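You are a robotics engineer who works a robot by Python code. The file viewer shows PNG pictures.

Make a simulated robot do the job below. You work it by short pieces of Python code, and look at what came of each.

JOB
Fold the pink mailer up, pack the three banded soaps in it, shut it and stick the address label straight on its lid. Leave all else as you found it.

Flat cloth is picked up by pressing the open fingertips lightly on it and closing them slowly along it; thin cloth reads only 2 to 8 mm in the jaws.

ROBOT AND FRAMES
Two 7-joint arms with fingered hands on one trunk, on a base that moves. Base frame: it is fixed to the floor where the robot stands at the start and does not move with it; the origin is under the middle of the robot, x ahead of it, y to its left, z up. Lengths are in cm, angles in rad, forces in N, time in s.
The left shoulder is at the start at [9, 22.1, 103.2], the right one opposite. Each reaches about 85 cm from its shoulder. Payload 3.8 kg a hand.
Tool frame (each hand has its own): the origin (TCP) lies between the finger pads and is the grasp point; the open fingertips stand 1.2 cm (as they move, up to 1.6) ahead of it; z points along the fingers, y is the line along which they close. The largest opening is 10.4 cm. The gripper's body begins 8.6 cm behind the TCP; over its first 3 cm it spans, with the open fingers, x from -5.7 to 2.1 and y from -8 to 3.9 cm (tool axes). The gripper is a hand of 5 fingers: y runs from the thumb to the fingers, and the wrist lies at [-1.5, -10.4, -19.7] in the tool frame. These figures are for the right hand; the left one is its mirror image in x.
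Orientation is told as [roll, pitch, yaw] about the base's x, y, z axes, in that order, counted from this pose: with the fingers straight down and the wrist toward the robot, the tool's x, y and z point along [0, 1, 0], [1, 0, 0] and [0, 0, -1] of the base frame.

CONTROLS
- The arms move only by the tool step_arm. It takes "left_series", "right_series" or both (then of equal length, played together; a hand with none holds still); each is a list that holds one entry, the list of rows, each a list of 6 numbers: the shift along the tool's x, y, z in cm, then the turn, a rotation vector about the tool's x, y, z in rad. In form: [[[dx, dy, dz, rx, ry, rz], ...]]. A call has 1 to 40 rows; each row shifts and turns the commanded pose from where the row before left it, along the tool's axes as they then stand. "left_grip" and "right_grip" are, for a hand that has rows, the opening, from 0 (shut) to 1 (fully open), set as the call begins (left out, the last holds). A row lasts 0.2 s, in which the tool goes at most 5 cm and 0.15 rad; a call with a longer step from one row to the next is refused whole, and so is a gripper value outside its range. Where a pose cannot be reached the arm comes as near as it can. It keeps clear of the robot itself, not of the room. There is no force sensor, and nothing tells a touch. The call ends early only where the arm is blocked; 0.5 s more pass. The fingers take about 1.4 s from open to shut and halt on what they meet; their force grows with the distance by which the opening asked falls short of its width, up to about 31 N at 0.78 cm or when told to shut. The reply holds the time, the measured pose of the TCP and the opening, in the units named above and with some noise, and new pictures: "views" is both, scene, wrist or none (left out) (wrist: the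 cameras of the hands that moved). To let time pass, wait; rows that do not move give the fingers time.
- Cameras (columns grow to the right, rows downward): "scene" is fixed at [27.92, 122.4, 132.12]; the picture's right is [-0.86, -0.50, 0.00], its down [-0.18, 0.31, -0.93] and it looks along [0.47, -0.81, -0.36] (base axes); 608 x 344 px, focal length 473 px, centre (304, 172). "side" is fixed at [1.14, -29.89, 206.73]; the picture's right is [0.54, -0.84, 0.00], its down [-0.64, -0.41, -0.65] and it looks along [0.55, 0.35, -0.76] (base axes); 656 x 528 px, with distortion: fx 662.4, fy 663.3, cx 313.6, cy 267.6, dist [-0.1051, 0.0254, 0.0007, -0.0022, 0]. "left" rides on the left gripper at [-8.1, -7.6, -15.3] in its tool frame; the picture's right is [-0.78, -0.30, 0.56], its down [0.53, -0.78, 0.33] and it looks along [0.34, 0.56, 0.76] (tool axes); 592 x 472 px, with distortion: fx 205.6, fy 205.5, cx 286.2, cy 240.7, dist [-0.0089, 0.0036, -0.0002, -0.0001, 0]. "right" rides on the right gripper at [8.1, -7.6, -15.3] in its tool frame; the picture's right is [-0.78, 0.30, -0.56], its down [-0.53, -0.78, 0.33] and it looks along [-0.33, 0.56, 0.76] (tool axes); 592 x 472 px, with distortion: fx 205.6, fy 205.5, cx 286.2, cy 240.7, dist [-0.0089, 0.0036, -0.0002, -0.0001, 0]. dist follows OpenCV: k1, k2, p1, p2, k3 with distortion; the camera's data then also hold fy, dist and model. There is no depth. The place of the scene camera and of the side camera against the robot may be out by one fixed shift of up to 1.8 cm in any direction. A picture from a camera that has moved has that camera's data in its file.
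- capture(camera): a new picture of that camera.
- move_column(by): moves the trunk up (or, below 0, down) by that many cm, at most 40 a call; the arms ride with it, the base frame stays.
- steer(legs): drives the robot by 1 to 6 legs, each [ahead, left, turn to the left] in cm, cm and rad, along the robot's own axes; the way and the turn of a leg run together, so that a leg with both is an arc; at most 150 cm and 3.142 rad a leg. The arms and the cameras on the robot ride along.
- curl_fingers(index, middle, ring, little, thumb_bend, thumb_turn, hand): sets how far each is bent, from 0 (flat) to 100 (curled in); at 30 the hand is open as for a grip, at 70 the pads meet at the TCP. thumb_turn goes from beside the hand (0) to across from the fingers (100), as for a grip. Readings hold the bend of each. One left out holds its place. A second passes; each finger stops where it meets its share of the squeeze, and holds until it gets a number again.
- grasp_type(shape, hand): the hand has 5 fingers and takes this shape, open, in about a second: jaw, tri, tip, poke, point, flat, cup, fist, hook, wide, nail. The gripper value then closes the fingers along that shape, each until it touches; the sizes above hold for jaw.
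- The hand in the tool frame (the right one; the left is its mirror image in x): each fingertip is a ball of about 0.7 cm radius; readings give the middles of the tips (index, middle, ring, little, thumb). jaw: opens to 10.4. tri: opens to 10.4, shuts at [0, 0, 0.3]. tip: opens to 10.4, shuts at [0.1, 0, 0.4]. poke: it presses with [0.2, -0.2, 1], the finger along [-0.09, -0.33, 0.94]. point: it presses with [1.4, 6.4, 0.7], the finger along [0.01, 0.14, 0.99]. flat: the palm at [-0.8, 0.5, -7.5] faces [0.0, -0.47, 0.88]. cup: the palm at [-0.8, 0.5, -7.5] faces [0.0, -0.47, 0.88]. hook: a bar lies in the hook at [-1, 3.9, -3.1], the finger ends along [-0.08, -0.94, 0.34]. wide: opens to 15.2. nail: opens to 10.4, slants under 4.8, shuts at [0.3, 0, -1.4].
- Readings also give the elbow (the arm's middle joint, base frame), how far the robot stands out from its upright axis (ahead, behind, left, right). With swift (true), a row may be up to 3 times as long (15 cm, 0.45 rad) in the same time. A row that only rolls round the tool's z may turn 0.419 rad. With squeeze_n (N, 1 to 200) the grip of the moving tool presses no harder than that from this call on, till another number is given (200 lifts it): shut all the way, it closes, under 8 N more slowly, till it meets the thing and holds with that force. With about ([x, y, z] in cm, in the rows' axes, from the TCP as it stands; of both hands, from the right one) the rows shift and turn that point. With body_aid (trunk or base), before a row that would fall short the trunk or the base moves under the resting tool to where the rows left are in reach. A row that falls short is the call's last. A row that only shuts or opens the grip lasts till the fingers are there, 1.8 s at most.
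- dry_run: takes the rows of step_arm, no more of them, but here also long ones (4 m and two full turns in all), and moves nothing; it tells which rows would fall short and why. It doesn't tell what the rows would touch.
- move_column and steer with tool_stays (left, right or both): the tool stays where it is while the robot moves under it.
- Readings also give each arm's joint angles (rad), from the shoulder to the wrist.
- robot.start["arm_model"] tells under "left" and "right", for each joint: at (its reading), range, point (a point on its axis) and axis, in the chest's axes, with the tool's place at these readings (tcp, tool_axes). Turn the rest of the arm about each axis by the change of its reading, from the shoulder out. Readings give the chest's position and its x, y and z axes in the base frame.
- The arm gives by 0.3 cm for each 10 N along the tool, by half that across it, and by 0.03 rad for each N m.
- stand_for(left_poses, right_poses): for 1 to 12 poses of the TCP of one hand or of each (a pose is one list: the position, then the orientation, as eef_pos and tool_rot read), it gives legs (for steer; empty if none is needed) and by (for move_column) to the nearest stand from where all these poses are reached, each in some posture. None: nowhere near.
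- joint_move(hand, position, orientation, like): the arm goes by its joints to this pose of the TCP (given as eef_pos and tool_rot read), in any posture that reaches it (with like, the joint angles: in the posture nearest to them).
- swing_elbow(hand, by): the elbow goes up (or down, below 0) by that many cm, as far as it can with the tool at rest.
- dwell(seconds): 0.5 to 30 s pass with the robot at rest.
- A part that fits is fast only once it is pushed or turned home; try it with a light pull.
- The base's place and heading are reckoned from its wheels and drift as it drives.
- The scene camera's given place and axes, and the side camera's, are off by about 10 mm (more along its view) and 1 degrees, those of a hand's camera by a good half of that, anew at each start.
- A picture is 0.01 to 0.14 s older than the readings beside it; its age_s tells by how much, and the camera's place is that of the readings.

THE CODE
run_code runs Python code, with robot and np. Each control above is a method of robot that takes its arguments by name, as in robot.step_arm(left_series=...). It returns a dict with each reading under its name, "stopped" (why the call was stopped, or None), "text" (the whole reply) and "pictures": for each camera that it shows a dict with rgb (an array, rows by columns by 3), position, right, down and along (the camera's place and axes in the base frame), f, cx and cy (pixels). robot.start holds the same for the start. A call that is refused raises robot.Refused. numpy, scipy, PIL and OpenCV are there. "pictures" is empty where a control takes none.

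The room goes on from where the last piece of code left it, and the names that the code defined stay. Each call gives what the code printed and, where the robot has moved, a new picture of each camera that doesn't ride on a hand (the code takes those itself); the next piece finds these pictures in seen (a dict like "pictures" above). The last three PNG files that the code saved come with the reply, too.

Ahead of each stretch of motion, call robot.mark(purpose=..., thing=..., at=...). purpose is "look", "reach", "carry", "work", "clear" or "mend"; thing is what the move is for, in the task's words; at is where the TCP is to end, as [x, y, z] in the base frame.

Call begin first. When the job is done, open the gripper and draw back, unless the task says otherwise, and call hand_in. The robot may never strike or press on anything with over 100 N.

Request:
begin()

```text
The code runs in /workdir/runs/start0.
time: 0.0
left_eef_pos: [41.07, 29.18, 115.25]
left_tool_rot: [-0.001, -0.001, -0.001]
left_finger_gap: 10.38
left_shape: jaw
left_bend: [30.0, 30.0, 30.0, 30.0, 30.0, 97.0]
left_fingertips: [[-0.61, 5.86, 0.27], [1.11, 5.86, 0.46], [2.77, 6.0, -0.1], [4.29, 5.75, -1.88], [0.05, -5.97, 0.21]]
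left_joint angles: [2.213, 1.206, -0.866, 1.97, 1.646, -2.011, 0.745]
left_elbow: [19.89, 48.73, 109.0]
right_eef_pos: [42.46, -7.47, 107.77]
right_tool_rot: [0.0, 0.0, 0.0]
right_finger_gap: 10.34
right_shape: jaw
right_bend: [30.0, 30.0, 30.0, 30.0, 30.0, 97.0]
right_fingertips: [[0.61, 5.78, 0.3], [-1.09, 5.84, 0.44], [-2.77, 5.96, -0.04], [-4.23, 5.68, -1.87], [-0.05, -5.88, 0.29]]
right_joint angles: [2.114, 0.634, -0.998, 2.107, -1.686, 2.009, -1.785]
right_elbow: [32.76, -37.4, 110.95]
trunk travel left (down, up): [-12.5, 33.1]
robot x, y, heading: [-0.16, -0.33, 0.0]
stands out: [50.1, 31.6, 56.1, 44.3]
chest position: [5.26, -0.02, 104.25]
chest axes: [[0.9593, 0.0, -0.2825], [0.0, 1.0, -0.0001], [0.2825, 0.0001, 0.9593]]
at 0 s; pictures: scene, side
```

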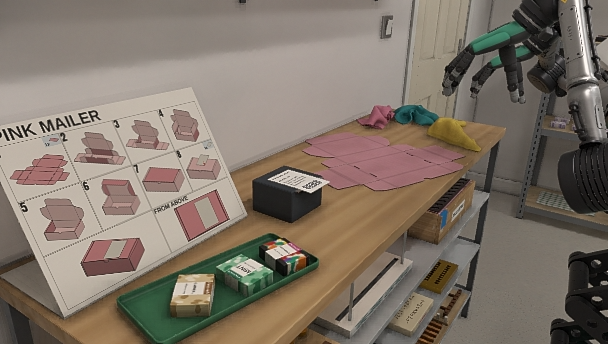

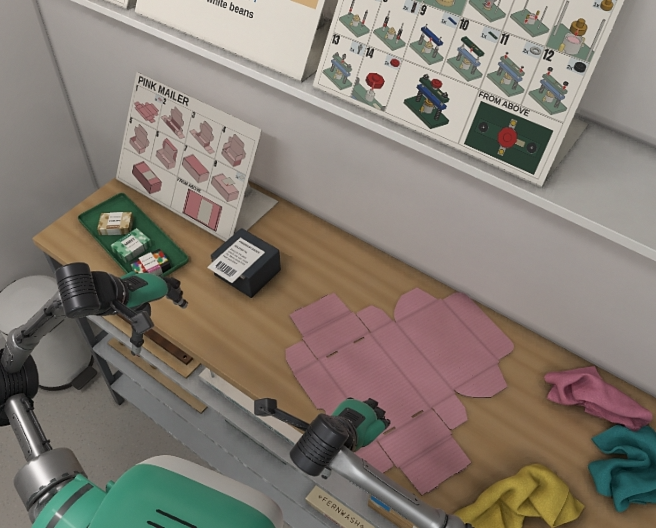

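```python
import numpy as np, cv2, json
from PIL import Image
print(robot.start.keys())
print(robot.start['arm_model'])
P={}
for c in ['scene','side','left','right']:
    r=robot.capture(camera=c)
    p=r['pictures'][c]; P[c]=p
    print(c,{k:(v if k!='rgb' else v.shape) for k,v in p.items()})
def save(img,name,crop=None,s=1):
    if crop: img=img[crop[1]:crop[3],crop[0]:crop[2]]
    if s!=1: img=cv2.resize(img,None,fx=s,fy=s,interpolation=cv2.INTER_CUBIC)
    Image.fromarray(img).save(name)
save(P['scene']['rgb'],'a.png',(0,80,260,320),5)
save(P['left']['rgb'],'b.png',None,2)
save(P['right']['rgb'],'c.png',None,2)
print([m for m in dir(robot) if not m.startswith('_')])
```

```text
dict_keys(['stopped', 'text', 'time', 'left_eef_pos', 'left_tool_rot', 'left_finger_gap', 'left_shape', 'left_bend', 'left_fingertips', 'left_joint angles', 'left_elbow', 'right_eef_pos', 'right_tool_rot', 'right_finger_gap', 'right_shape', 'right_bend', 'right_fingertips', 'right_joint angles', 'right_elbow', 'trunk travel left (down, up)', 'robot x, y, heading', 'stands out', 'chest position', 'chest axes', 'pictures', 'arm_model'])
{'left': {'at': [2.21378, 1.20532, -0.86638, 1.97117, 1.64637, -2.0101, 0.74595], 'range': [[-1.15192, 2.96706], [-0.40143, 2.56563], [-2.56563, 2.56563], [0.03491, 2.51327], [-2.86234, 2.86234], [-2.00713, 2.00713], [-3.00197, 3.00197]], 'point': [[3.96, 15.2, 0.02], [3.96, 22.1, 0.02], [6.47, 30.29, 1.9], [12.85, 48.57, 9.08], [14.42, 44.35, 19.01], [15.65, 30.63, 36.55], [20.06, 30.64, 33.28]], 'axis': [[0.0, -1.0, -0.0001], [-0.5998, -0.0001, 0.8001], [-0.286, -0.9339, -0.2145], [0.941, -0.2315, -0.2469], [-0.0552, 0.6149, -0.7867], [-0.4041, -0.7342, -0.5456], [-0.8029, -0.001, 0.5961]], 'slides': [False, False, False, False, False, False, False], 'tcp': [31.24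, 29.16, 20.58], 'tool_axes': [[-0.0006, 1.0, 0.0009], [0.9593, 0.0004, 0.2825], [0.2825, 0.001, -0.9593]]}, 'right': {'at': [2.1129, 0.63408, -0.9978, 2.10609, -1.68581, 2.00957, -1.78582], 'range': [[-1.15192, 2.96706], [-0.40143, 2.56563], [-2.56563, 2.56563], [0.03491, 2.51327], [-2.86234, 2.86234], [-2.00713, 2.00713], [-3.00197, 3.00197]], 'point': [[3.96, -15.21, 0.02], [3.96, -22.12, 0.02], [10.01, -27.31, 3.66], [24.55, -37.42, 14.29], [24.15, -28.62, 20.72], [19.11, -8.89, 29.83], [23.53, -8.89, 26.55]], 'axis': [[0.0, -1.0, -0.0001], [0.5161, 0.0001, -0.8565], [0.69, -0.5925, 0.4158], [-0.7088, -0.4368, 0.5539], [-0.2259, 0.8844, 0.4083], [-0.5825, 0.2134, -0.7843], [0.8028, 0.0, -0.5962]], 'slides': [False, False, False, False, False, False, False], 'tcp': [34.7, -7.4, 13.86], 'tool_axes': [[0.0, 1.0, 0.0], [0.9593, 0.0, 0.2824], [0.2824, 0.0, -0.9593]]}}
scene {'position': array([ 27.92, 122.4 , 132.12]), 'right': array([-0.8649, -0.502 ,  0.    ]), 'down': array([-0.1823,  0.3141, -0.9317]), 'along': array([ 0.4677, -0.8058, -0.3632]), 'f': 472.6, 'cx': 304.0, 'cy': 172.0, 'age_s': 0.058, 'rgb': (344, 608, 3)}
side {'position': array([  1.14, -29.89, 206.73]), 'right': array([ 0.5369, -0.8436,  0.    ]), 'down': array([-0.6398, -0.4072, -0.6518]), 'along': array([ 0.5499,  0.3499, -0.7584]), 'f': 662.4, 'cx': 313.6, 'cy': 267.6, 'fy': 663.3, 'dist': array([-0.1051,  0.0254,  0.0007, -0.0022,  0.    ]), 'model': 'radial', 'age_s': 0.039, 'rgb': (528, 656, 3)}
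left {'position': array([ 33.31,  21.03, 130.54]), 'right': array([-0.2949, -0.7752, -0.5587]), 'down': array([-0.7776,  0.5345, -0.3312]), 'along': array([ 0.5552,  0.3368, -0.7605]), 'f': 205.6, 'cx': 286.2, 'cy': 240.7, 'fy': 205.5, 'dist': array([-0.0089,  0.0036, -0.0002, -0.0001,  0.    ]), 'model': 'radial', 'age_s': 0.031, 'rgb': (472, 592, 3)}
right {'position': array([ 34.85,   0.59, 122.98]), 'right': array([ 0.2951, -0.7765,  0.5567]), 'down': array([-0.7781, -0.5335, -0.3316]), 'along': array([ 0.5545, -0.3353, -0.7616]), 'f': 205.6, 'cx': 286.2, 'cy': 240.7, 'fy': 205.5, 'dist': array([-0.0089,  0.0036, -0.0002, -0.0001,  0.    ]), 'model': 'radial', 'age_s': 0.022, 'rgb': (472, 592, 3)}
['Refused', 'start']
at 0 s; pictures: a.png, b.png, c.png
```

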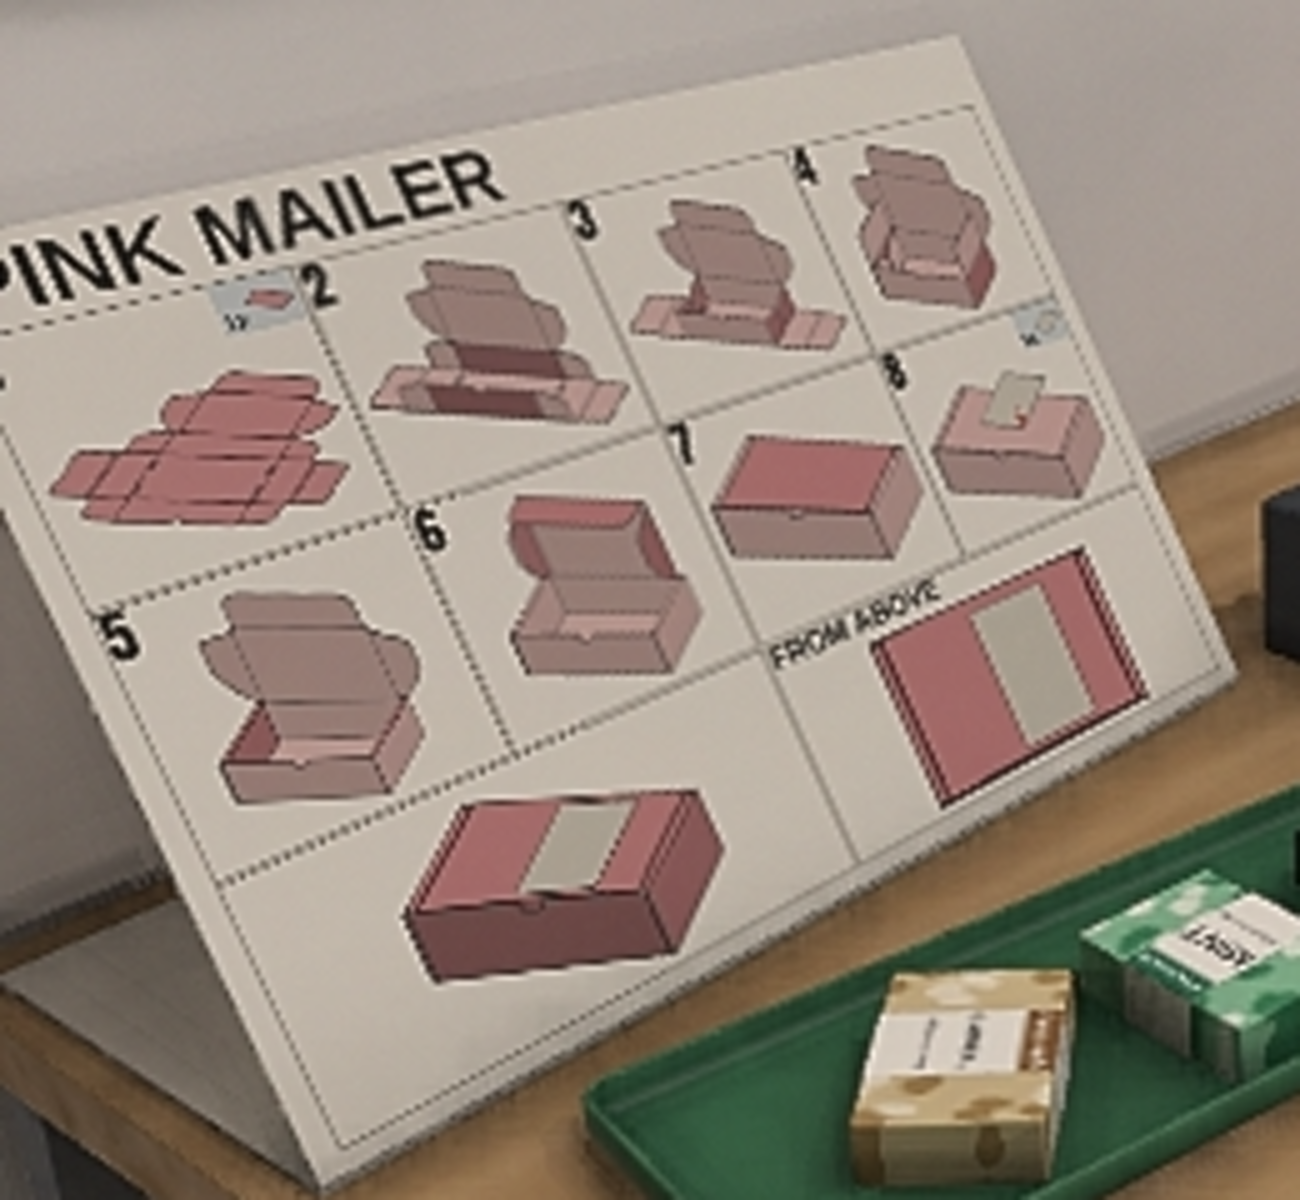

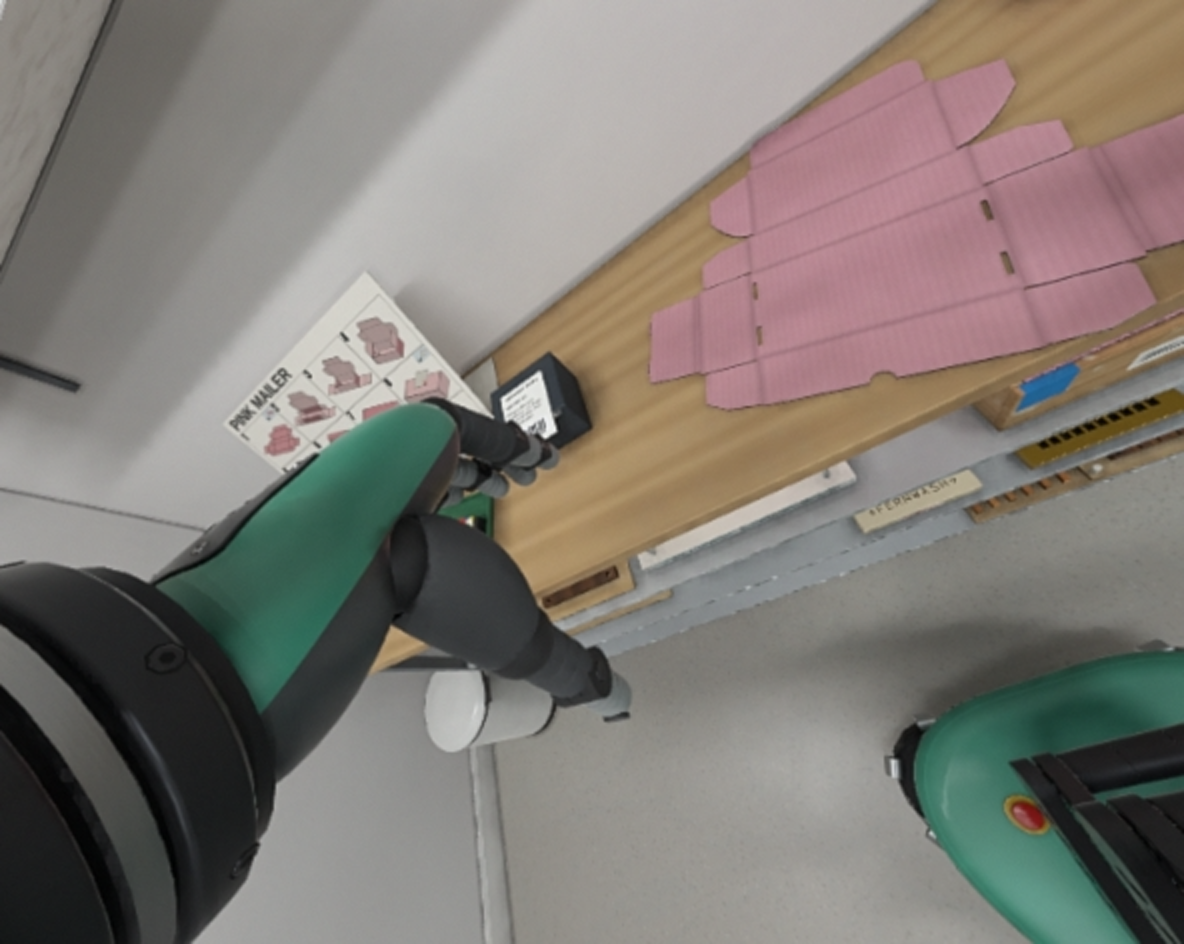

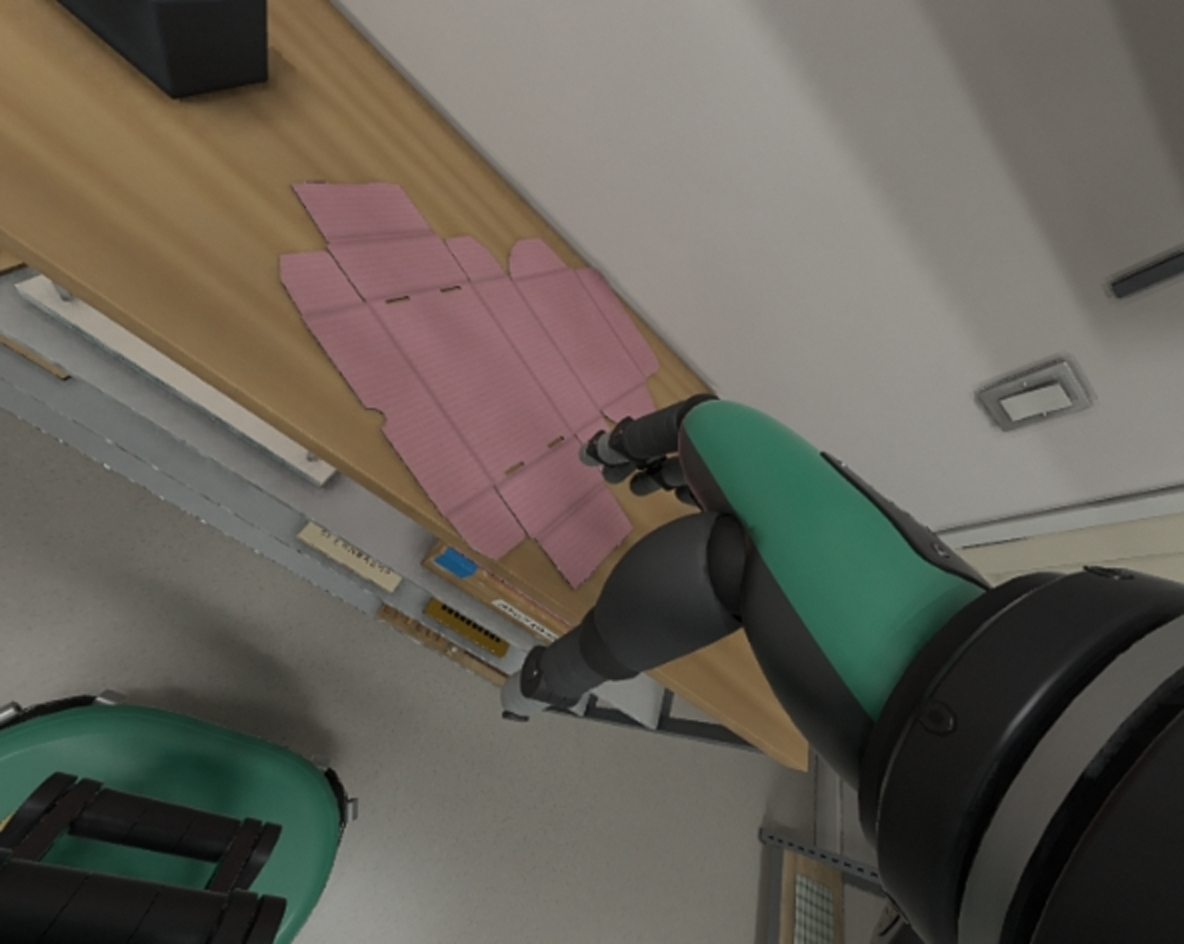

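```python
def avg(c,n=8):
    ps=[robot.capture(camera=c)['pictures'][c] for i in range(n)]
    p=dict(ps[-1]); p['rgb']=np.mean([q['rgb'].astype(float) for q in ps],0).round().astype(np.uint8)
    for k in ['position','right','down','along']: p[k]=np.mean([q[k] for q in ps],0)
    return p
for c in ['scene','side','left','right']: P[c]=avg(c)
save(P['side']['rgb'],'a.png',(270,270,530,510),5)
save(P['side']['rgb'],'b.png',(60,60,300,310),5)
save(P['scene']['rgb'],'c.png',(230,110,490,240),5)
```

```text
at 0 s; pictures: a.png, b.png, c.png
```

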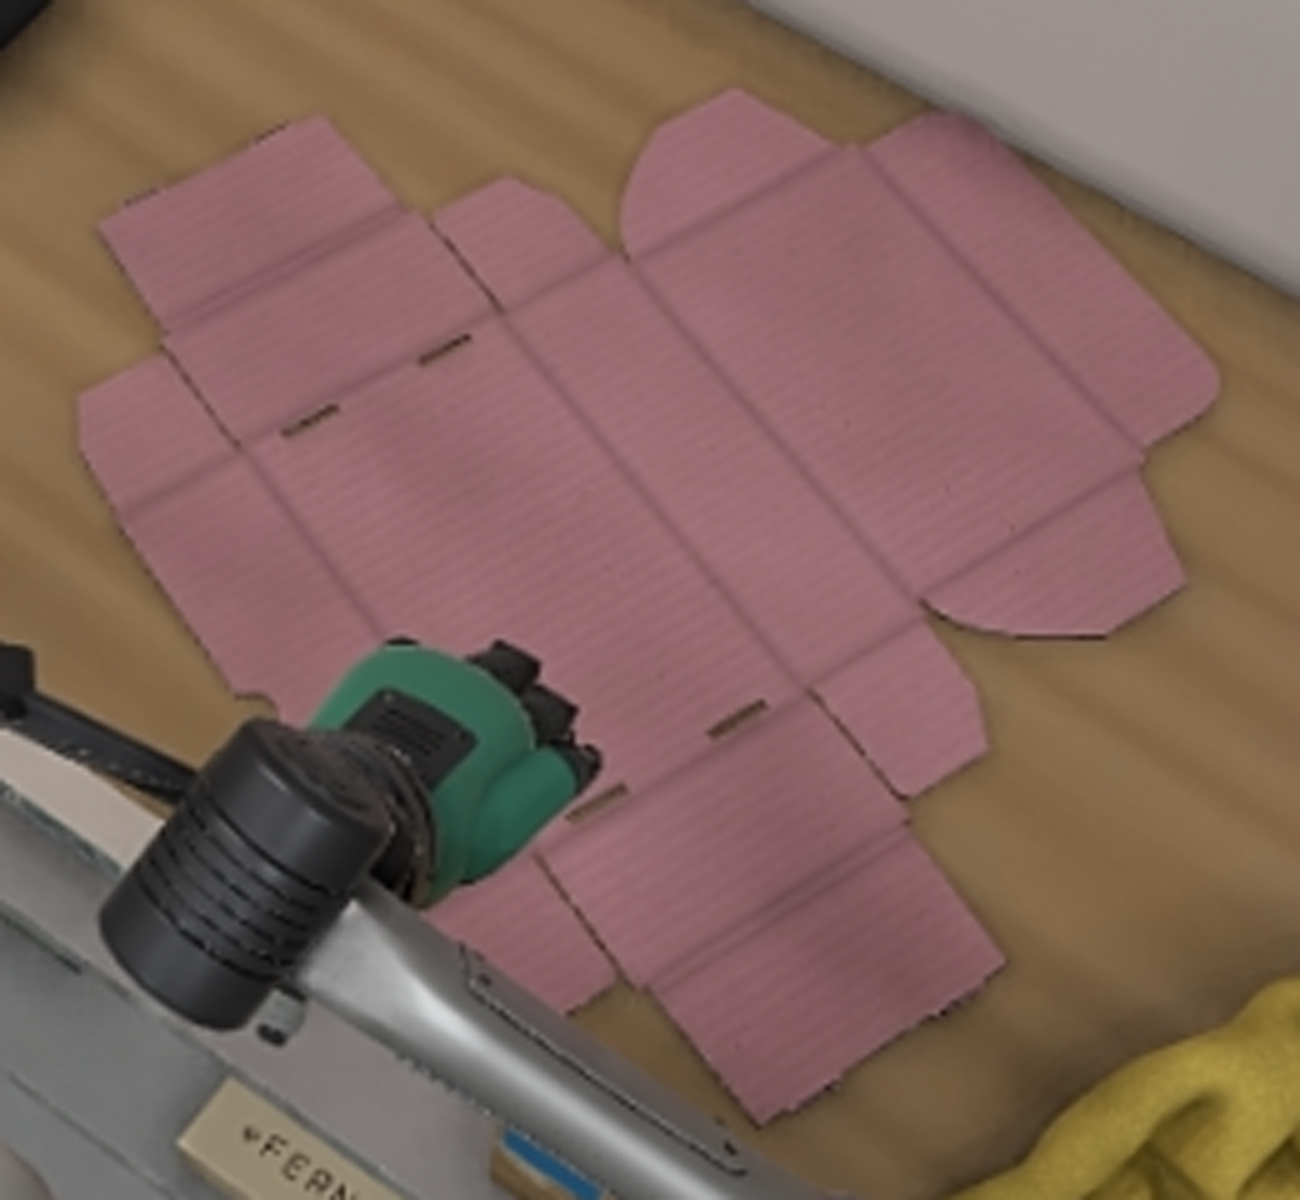

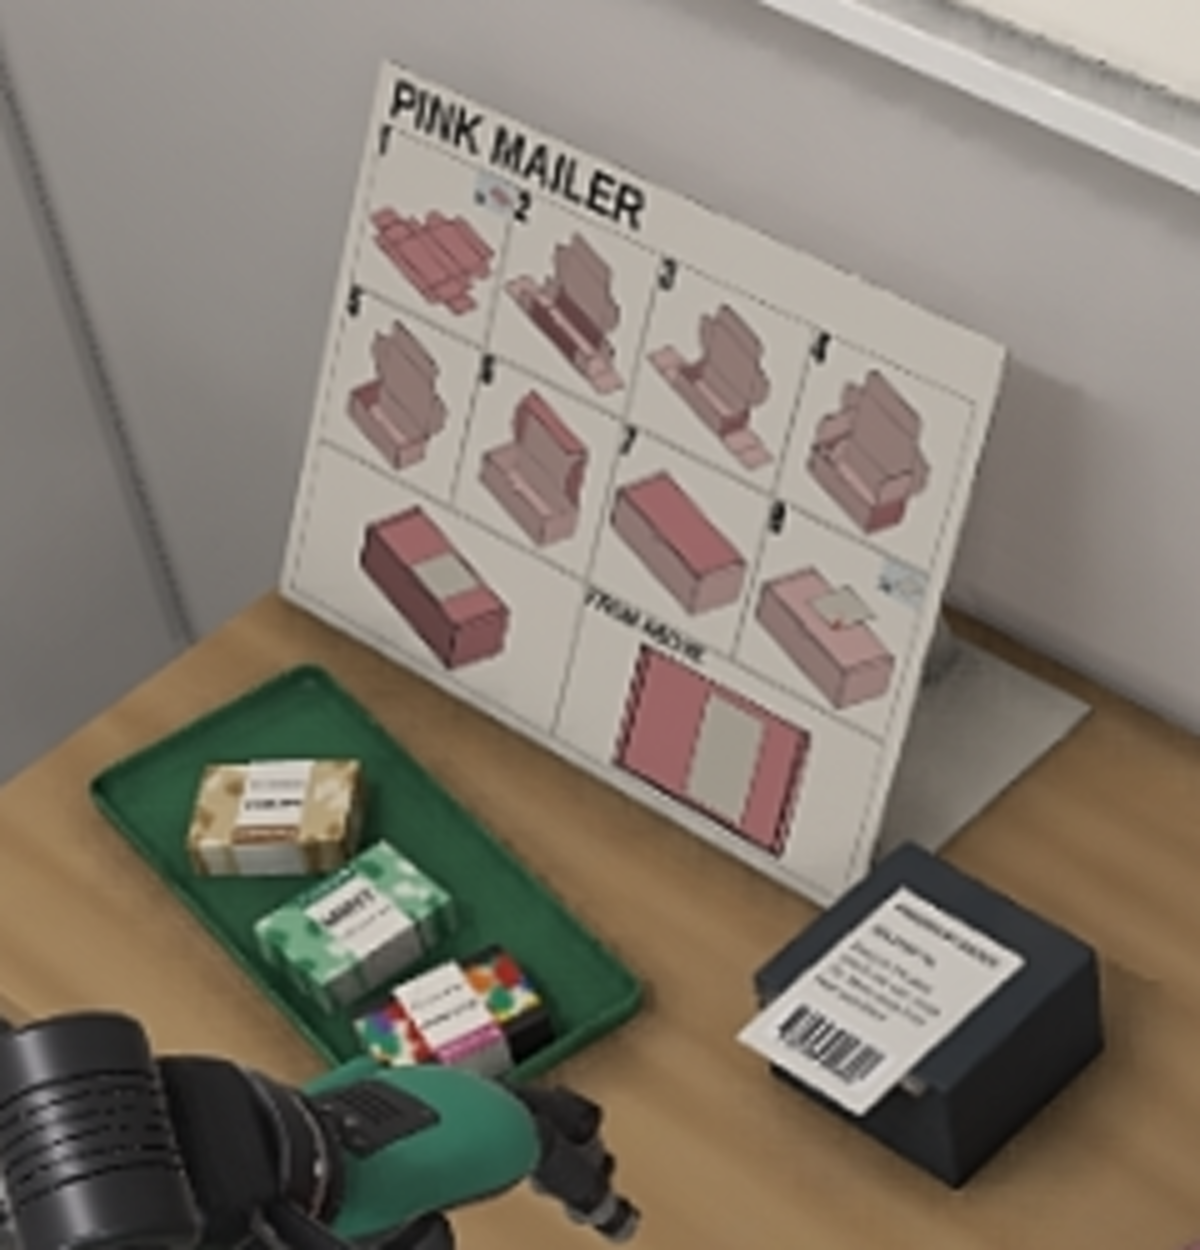

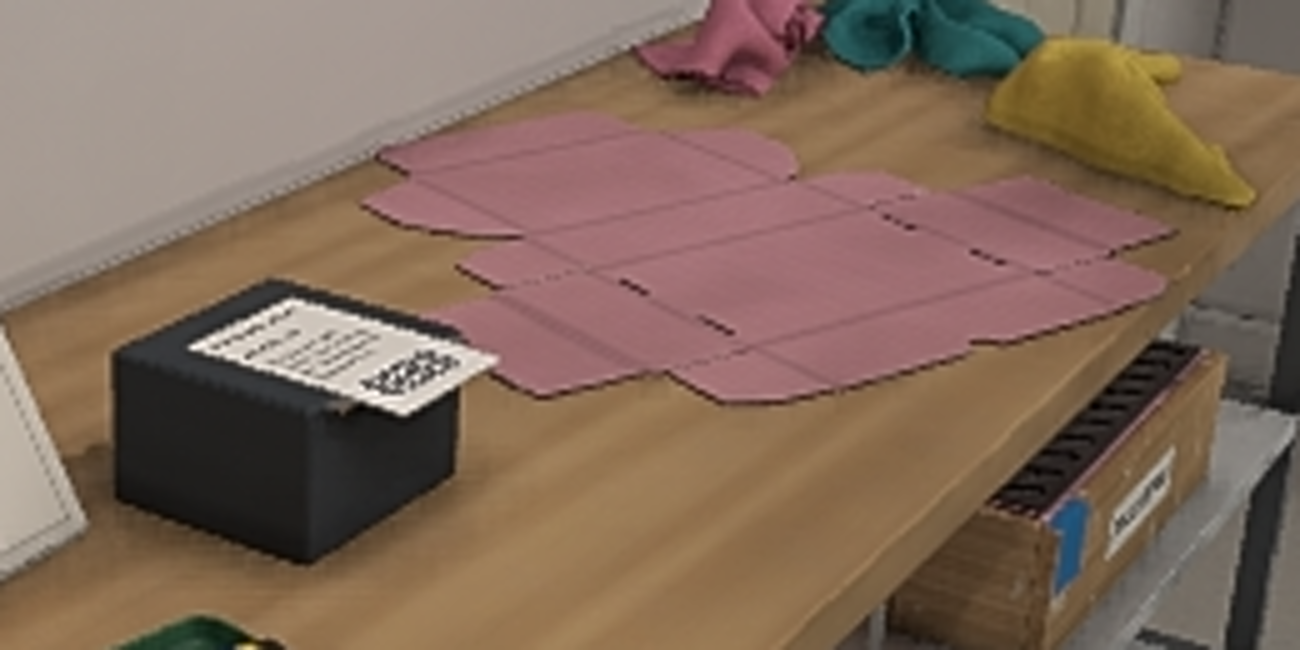

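```python
save(P['left']['rgb'],'a.png',(310,10,592,230),5)
save(P['right']['rgb'],'b.png',(120,70,350,310),5)
src=np.float32([[0,80+225/5],[958/5,80+36/5],[1237/5,80+672/5],[320/5,80+1192/5]])
# corner top-left is out of the picture; use the inner grid
src=np.float32([[298/5,80+262/5],[975/5,80+105/5],[1218/5,80+668/5],[858/5,80+860/5]])
dst=np.float32([[400,100],[1500,100],[1500,1200],[767,1200]])
dst=np.float32([[400,100],[1500,100],[1500,1200],[767,1200]])
H=cv2.getPerspectiveTransform(src,dst)
save(cv2.warpPerspective(P['scene']['rgb'],H,(1600,1300),flags=cv2.INTER_LANCZOS4),'c.png')
```

```text
at 0 s; pictures: a.png, b.png, c.png
```

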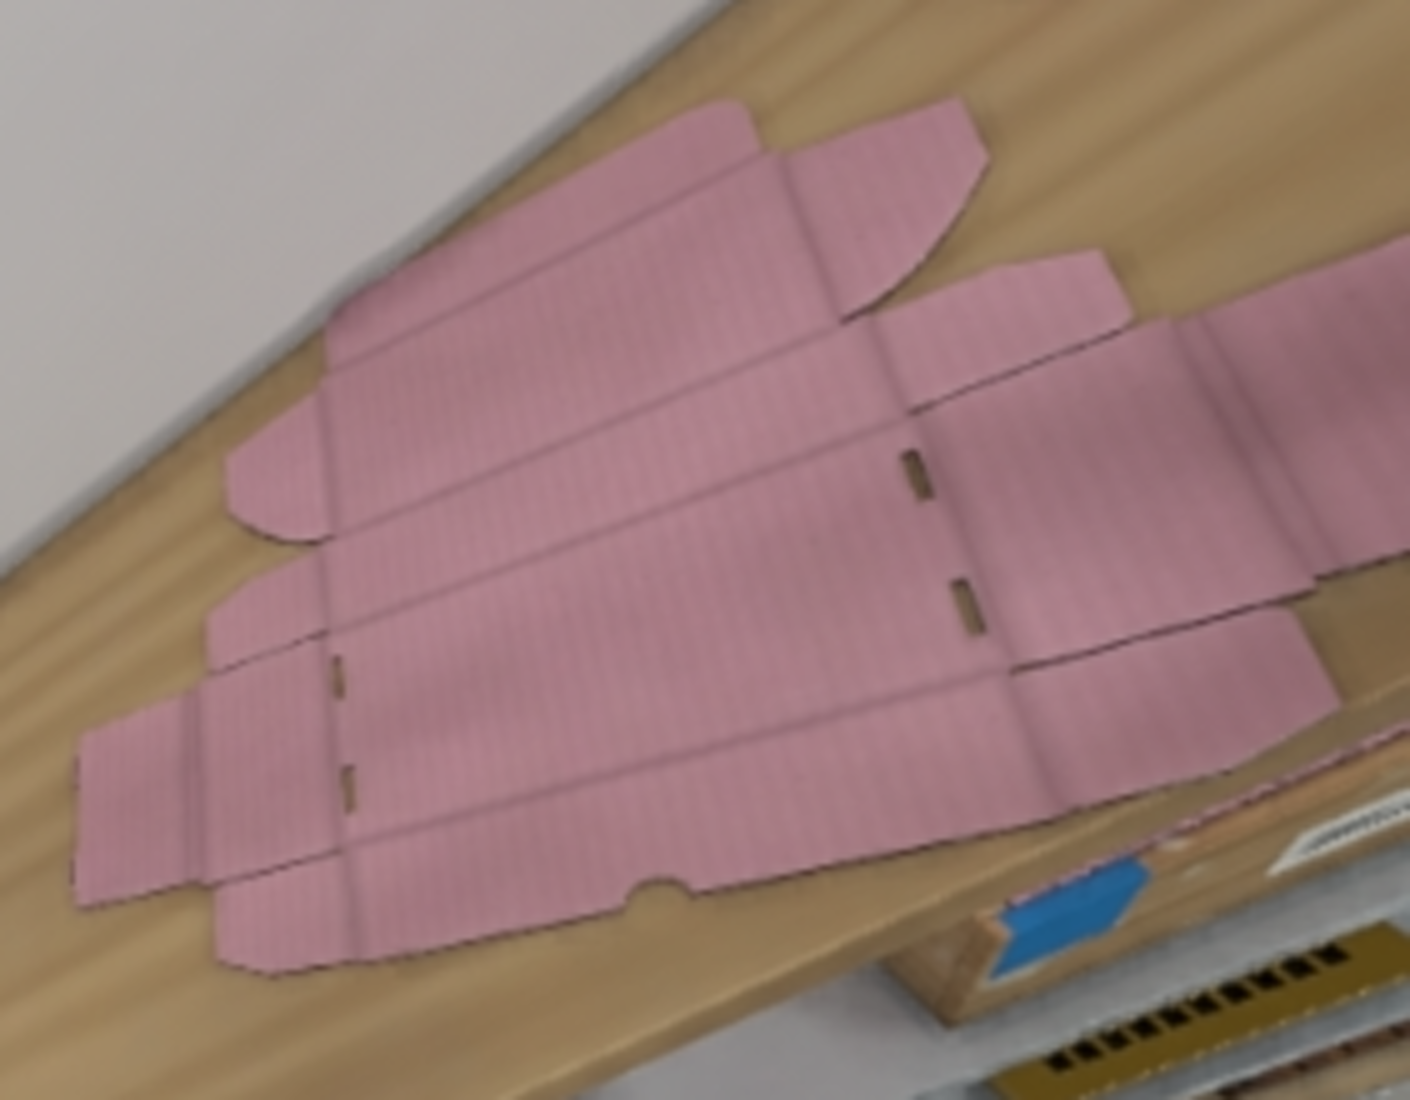

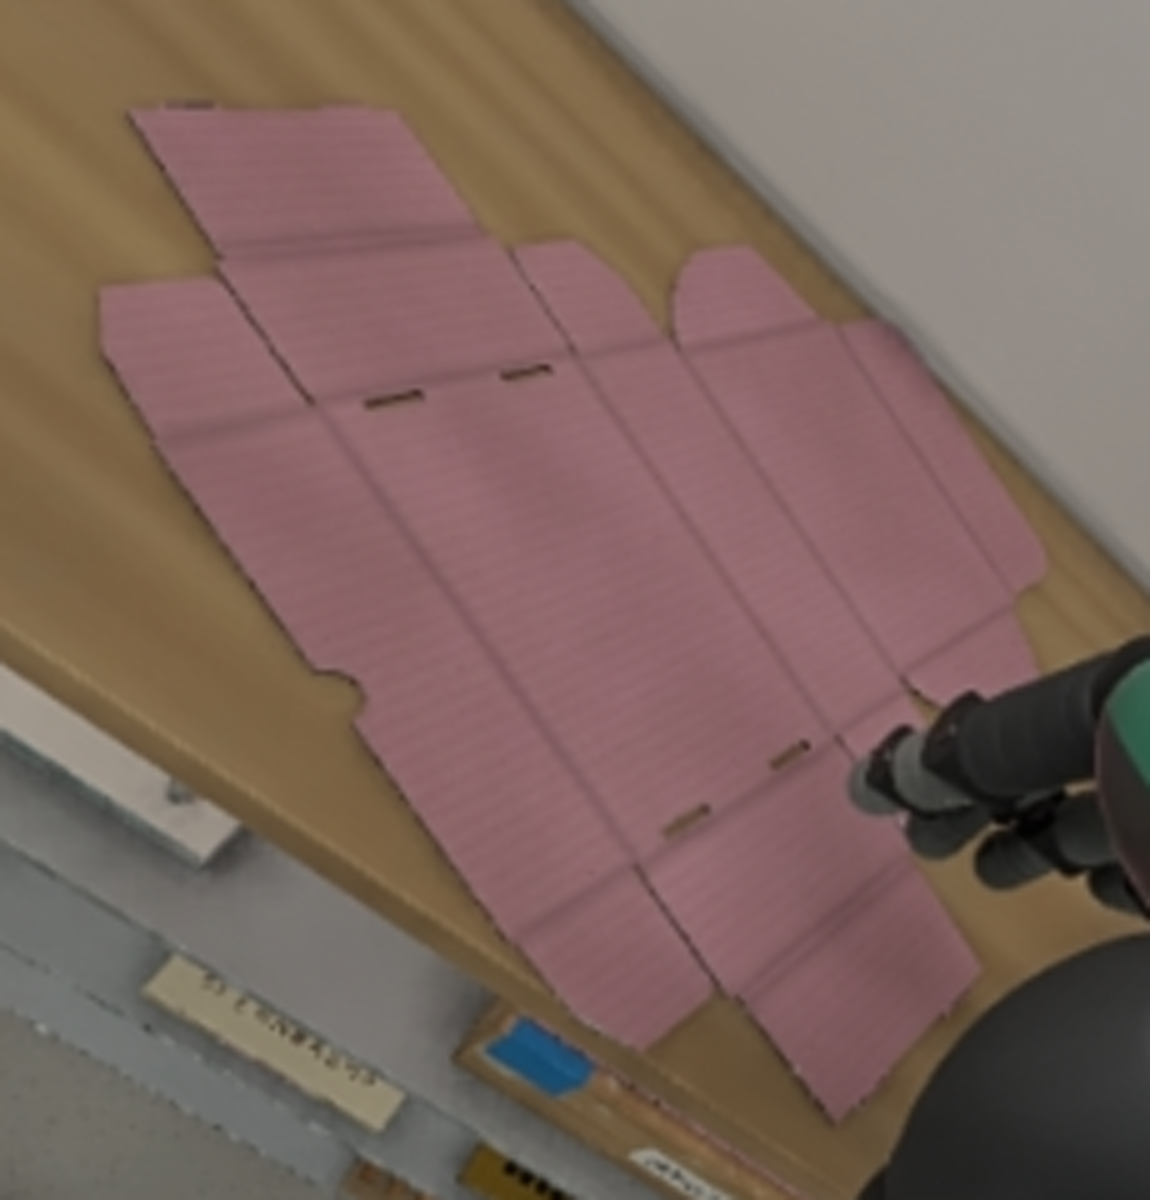

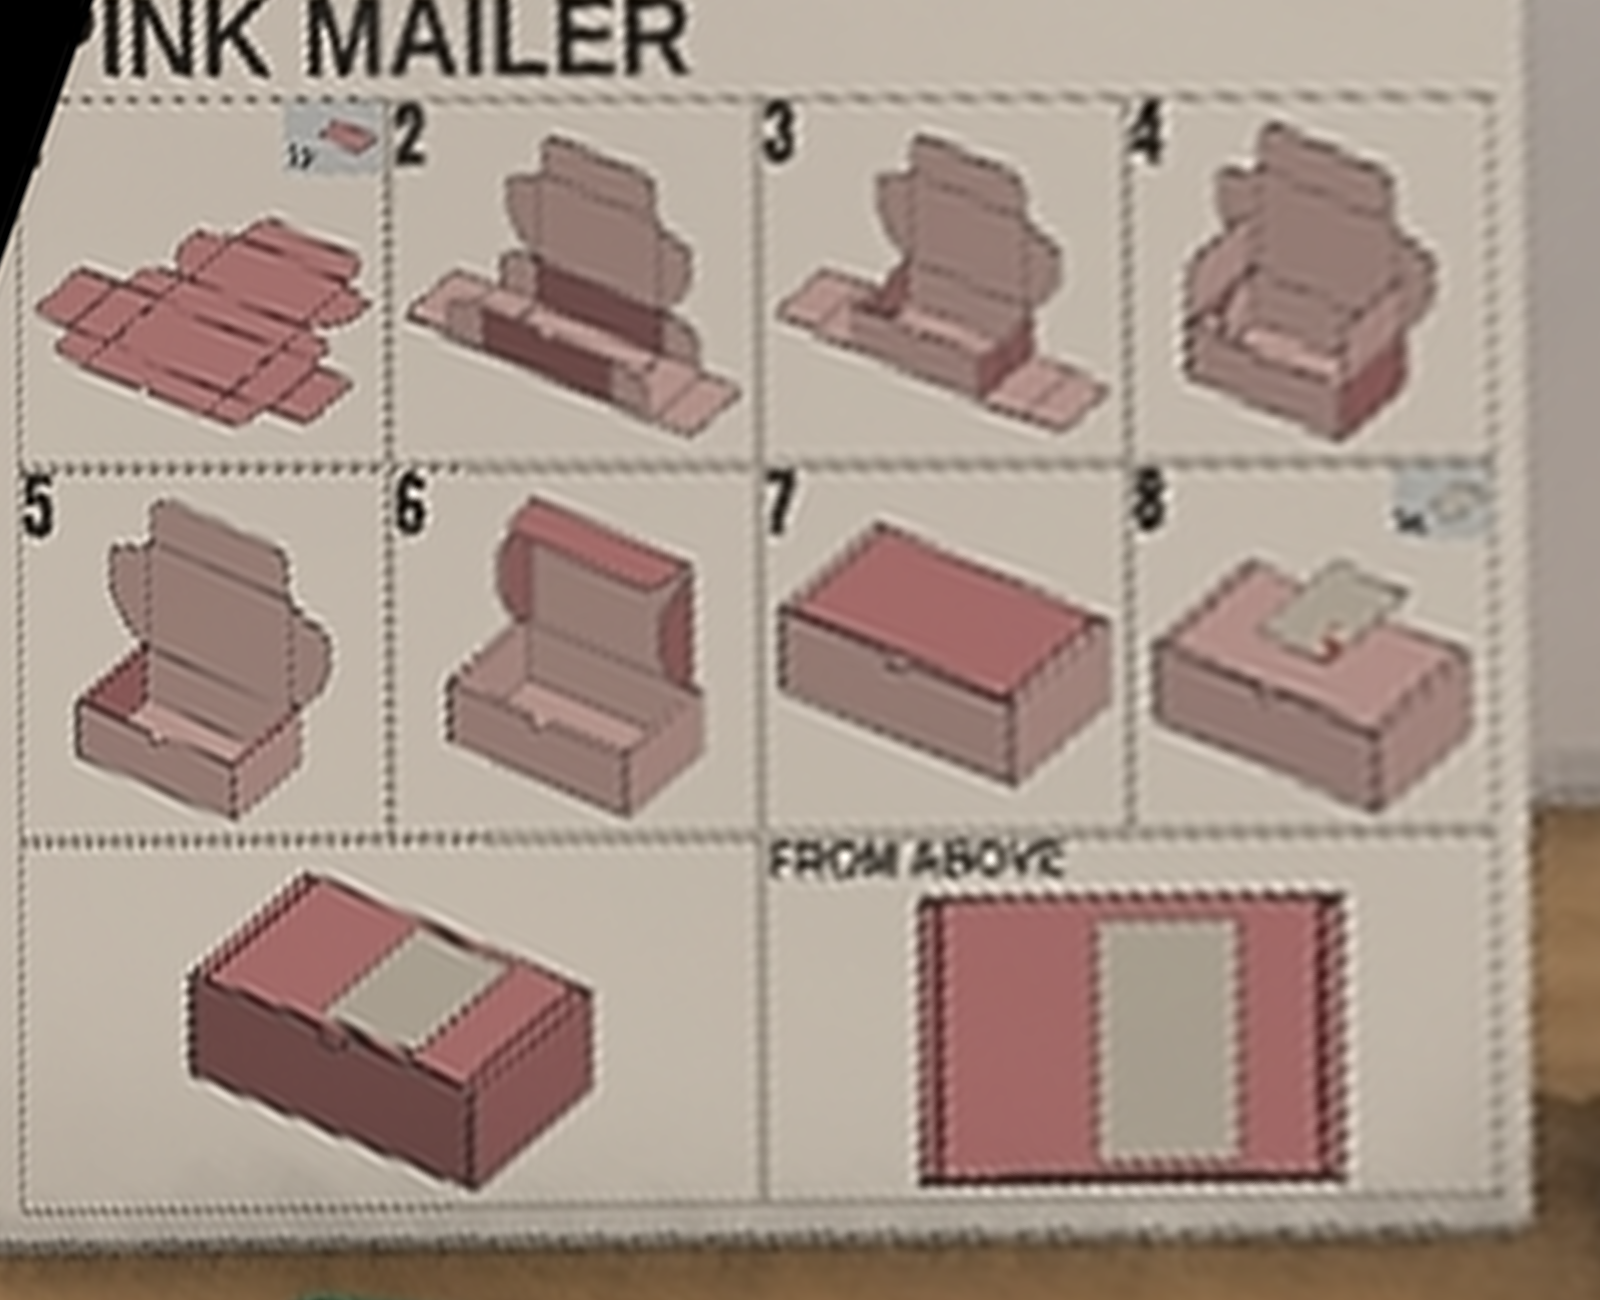

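```python
from scipy.spatial.transform import Rotation as Rot
from scipy.optimize import least_squares
def camR(p): return np.array([p['right'],p['down'],p['along']],float).T
def proj(p,X):
    X=np.atleast_2d(np.array(X,float)); q=(X-p['position'])@camR(p)
    x=q[:,0]/q[:,2]; y=q[:,1]/q[:,2]
    d=p.get('dist',None)
    if d is not None:
        r2=x*x+y*y; k=1+d[0]*r2+d[1]*r2*r2+d[4]*r2**3
        x,y=x*k+2*d[2]*x*y+d[3]*(r2+2*x*x), y*k+d[2]*(r2+2*y*y)+2*d[3]*x*y
    return np.stack([p['f']*x+p['cx'],p.get('fy',p['f'])*y+p['cy']],1)
def ray(p,uv):
    K=np.array([[p['f'],0,p['cx']],[0,p.get('fy',p['f']),p['cy']],[0,0,1.]])
    d=p.get('dist',np.zeros(5))
    n=cv2.undistortPoints(np.array(uv,float).reshape(-1,1,2),K,np.array(d,float)).reshape(-1,2)[0]
    v=camR(p)@np.array([n[0],n[1],1]); return v/np.linalg.norm(v)
def onz(p,uv,z):
    v=ray(p,uv); return p['position']+v*(z-p['position'][2])/v[2]
def tri(obs):
    A=np.zeros((3,3));b=np.zeros(3)
    for p,uv in obs:
        v=ray(p,uv);M=np.eye(3)-np.outer(v,v);A+=M;b+=M@p['position']
    X=np.linalg.solve(A,b)
    return X,[round(float(np.linalg.norm(np.cross(X-p['position'],ray(p,uv)))),2) for p,uv in obs]
cr={'side':(270,270),'left':(310,10),'right':(120,70),'scene':(230,110)}
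raw={'A':dict(side=(311,421),left=(349,790),right=(395,399),scene=(716,325)),
'B':dict(side=(444,350),left=(338,677),right=(526,373),scene=(634,287)),
'C':dict(side=(597,805),left=(968,607),right=(687,820),scene=(988,257)),
'D':dict(side=(737,720),left=(918,475),right=(790,754),scene=(897,222)),
'E':dict(side=(98,226),left=(76,908),right=(127,110),scene=(540,397)),
'F':dict(side=(322,114),left=(82,735),right=(397,110)),
'G':dict(side=(762,1127),right=(838,1124),scene=(1178,233)),
'H':dict(side=(1006,962),right=(983,968),scene=(1028,176)),
'I':dict(side=(1187,582),left=(961,98)),
'J':dict(side=(1108,636),left=(990,157)),
'K':dict(side=(737,88),left=(226,457),right=(752,245),scene=(360,206)),
'L':dict(side=(78,399),left=(217,960),right=(99,288),scene=(728,403)),
'M':dict(left=(1341,706),right=(640,1050),scene=(1165,287)),
'N':dict(side=(987,748),left=(1100,250))}
obs={k:{c:np.array(cr[c])+np.array(uv)/5 for c,uv in v.items()} for k,v in raw.items()}
np.set_printoptions(precision=2,suppress=True,linewidth=150)
for k,v in obs.items():
    print(k,*tri([(P[c],uv) for c,uv in v.items()]), tri([(P[c],v[c]) for c in ['left','right']]) if 'left' in v and 'right' in v else '')
```

```text
A [70.54 10.37 84.26] [0.8, 1.08, 0.88, 1.06] (array([68.23, 10.68, 85.9 ]), [0.25, 0.25])
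B [76.99  7.16 84.28] [0.64, 0.93, 0.82, 0.9] (array([74.37,  7.57, 86.06]), [0.18, 0.18])
C [61.05 -9.69 83.69] [0.61, 1.45, 0.62, 1.34] (array([58.87, -8.78, 85.42]), [0.33, 0.33])
D [ 67.67 -12.91  83.71] [0.48, 1.51, 0.46, 1.36] (array([ 64.97, -11.75,  85.77]), [0.38, 0.38])
E [74.26 24.53 84.64] [1.19, 0.77, 1.08, 0.91] (array([72.11, 24.5 , 86.12]), [0.11, 0.11])
F [85.75 19.13 83.94] [0.86, 0.56, 1.02] (array([82.54, 18.98, 86.43]), [0.23, 0.23])
G [ 52.85 -21.78  83.38] [0.47, 1.47, 1.05] 
H [ 63.99 -27.1   83.77] [0.41, 1.07, 0.75] 
I [ 82.81 -26.62  84.19] [1.07, 1.07] 
J [ 78.72 -24.68  84.13] [0.97, 0.97] 
K [97.72  2.64 84.37] [0.34, 0.96, 0.58, 0.7] (array([94.19,  3.17, 86.27]), [0.38, 0.38])
L [65.96 20.   84.45] [1.14, 0.81, 1.08, 0.96] (array([64.09, 20.12, 85.92]), [0.1, 0.1])
M [ 50.64 -12.36  82.95] [1.36, 0.67, 1.91] (array([ 48.91, -11.34,  84.98]), [0.27, 0.27])
N [ 71.01 -22.43  84.23] [1.08, 1.08]
at 0 s; pictures: none, as the robot has not moved
```

```python
R0=np.array([[0,1,0],[1,0,0],[0,0,-1.]]).T
def rpy2R(r): return Rot.from_euler('xyz',r).as_matrix()@R0
def R2rpy(R): return Rot.from_matrix(R@R0.T).as_euler('xyz')
def pose(r,h): return np.array(r[h+'_eef_pos'],float),rpy2R(r[h+'_tool_rot'])
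def tips(r,h):
    p,R=pose(r,h); return p+np.array(r[h+'_fingertips'])@R.T
S=robot.capture(camera='scene'); print(S['text'])
def view(p,name,crop=None,s=2,pts=None,lines=None,grid=True):
    img=p['rgb']
    if crop is None: crop=(0,0,img.shape[1],img.shape[0])
    img=cv2.resize(img[crop[1]:crop[3],crop[0]:crop[2]],None,fx=s,fy=s,interpolation=cv2.INTER_CUBIC).copy()
    f=lambda X:(proj(p,X)-crop[:2])*s
    if pts is not None:
        for i,u in enumerate(f(pts)):
            if np.all(np.abs(u)<1e4): cv2.circle(img,tuple(np.round(u).astype(int)),3,(255,255,0),-1)
    if lines is not None:
        for L in lines:
            L=np.array(L,float)
            X=np.concatenate([np.linspace(L[i],L[i+1],8) for i in range(len(L)-1)])
            if np.min((X-p['position'])@p['along'])<1: continue
            cv2.polylines(img,[np.round(np.clip(f(X),-1e4,1e4)*16).astype(np.int32)],False,(0,255,255),1,cv2.LINE_AA,4)
    if name: Image.fromarray(img).save(name)
    return img
T=np.vstack([tips(robot.start,'left'),tips(robot.start,'right')])
view(P['scene'],'a.png',(430,20,560,130),9,T)
a=view(P['side'],None,(110,260,210,360),7,T);b=view(P['side'],None,(310,370,410,470),7,T)
save(np.hstack([a,b]),'b.png')
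a=view(P['left'],None,(210,190,340,380),5,T[:5]);b=view(P['right'],None,(235,190,365,380),5,T[5:])
save(np.hstack([a,b]),'c.png')
```

```text
taken
at 0 s; pictures: a.png, b.png, c.png
```

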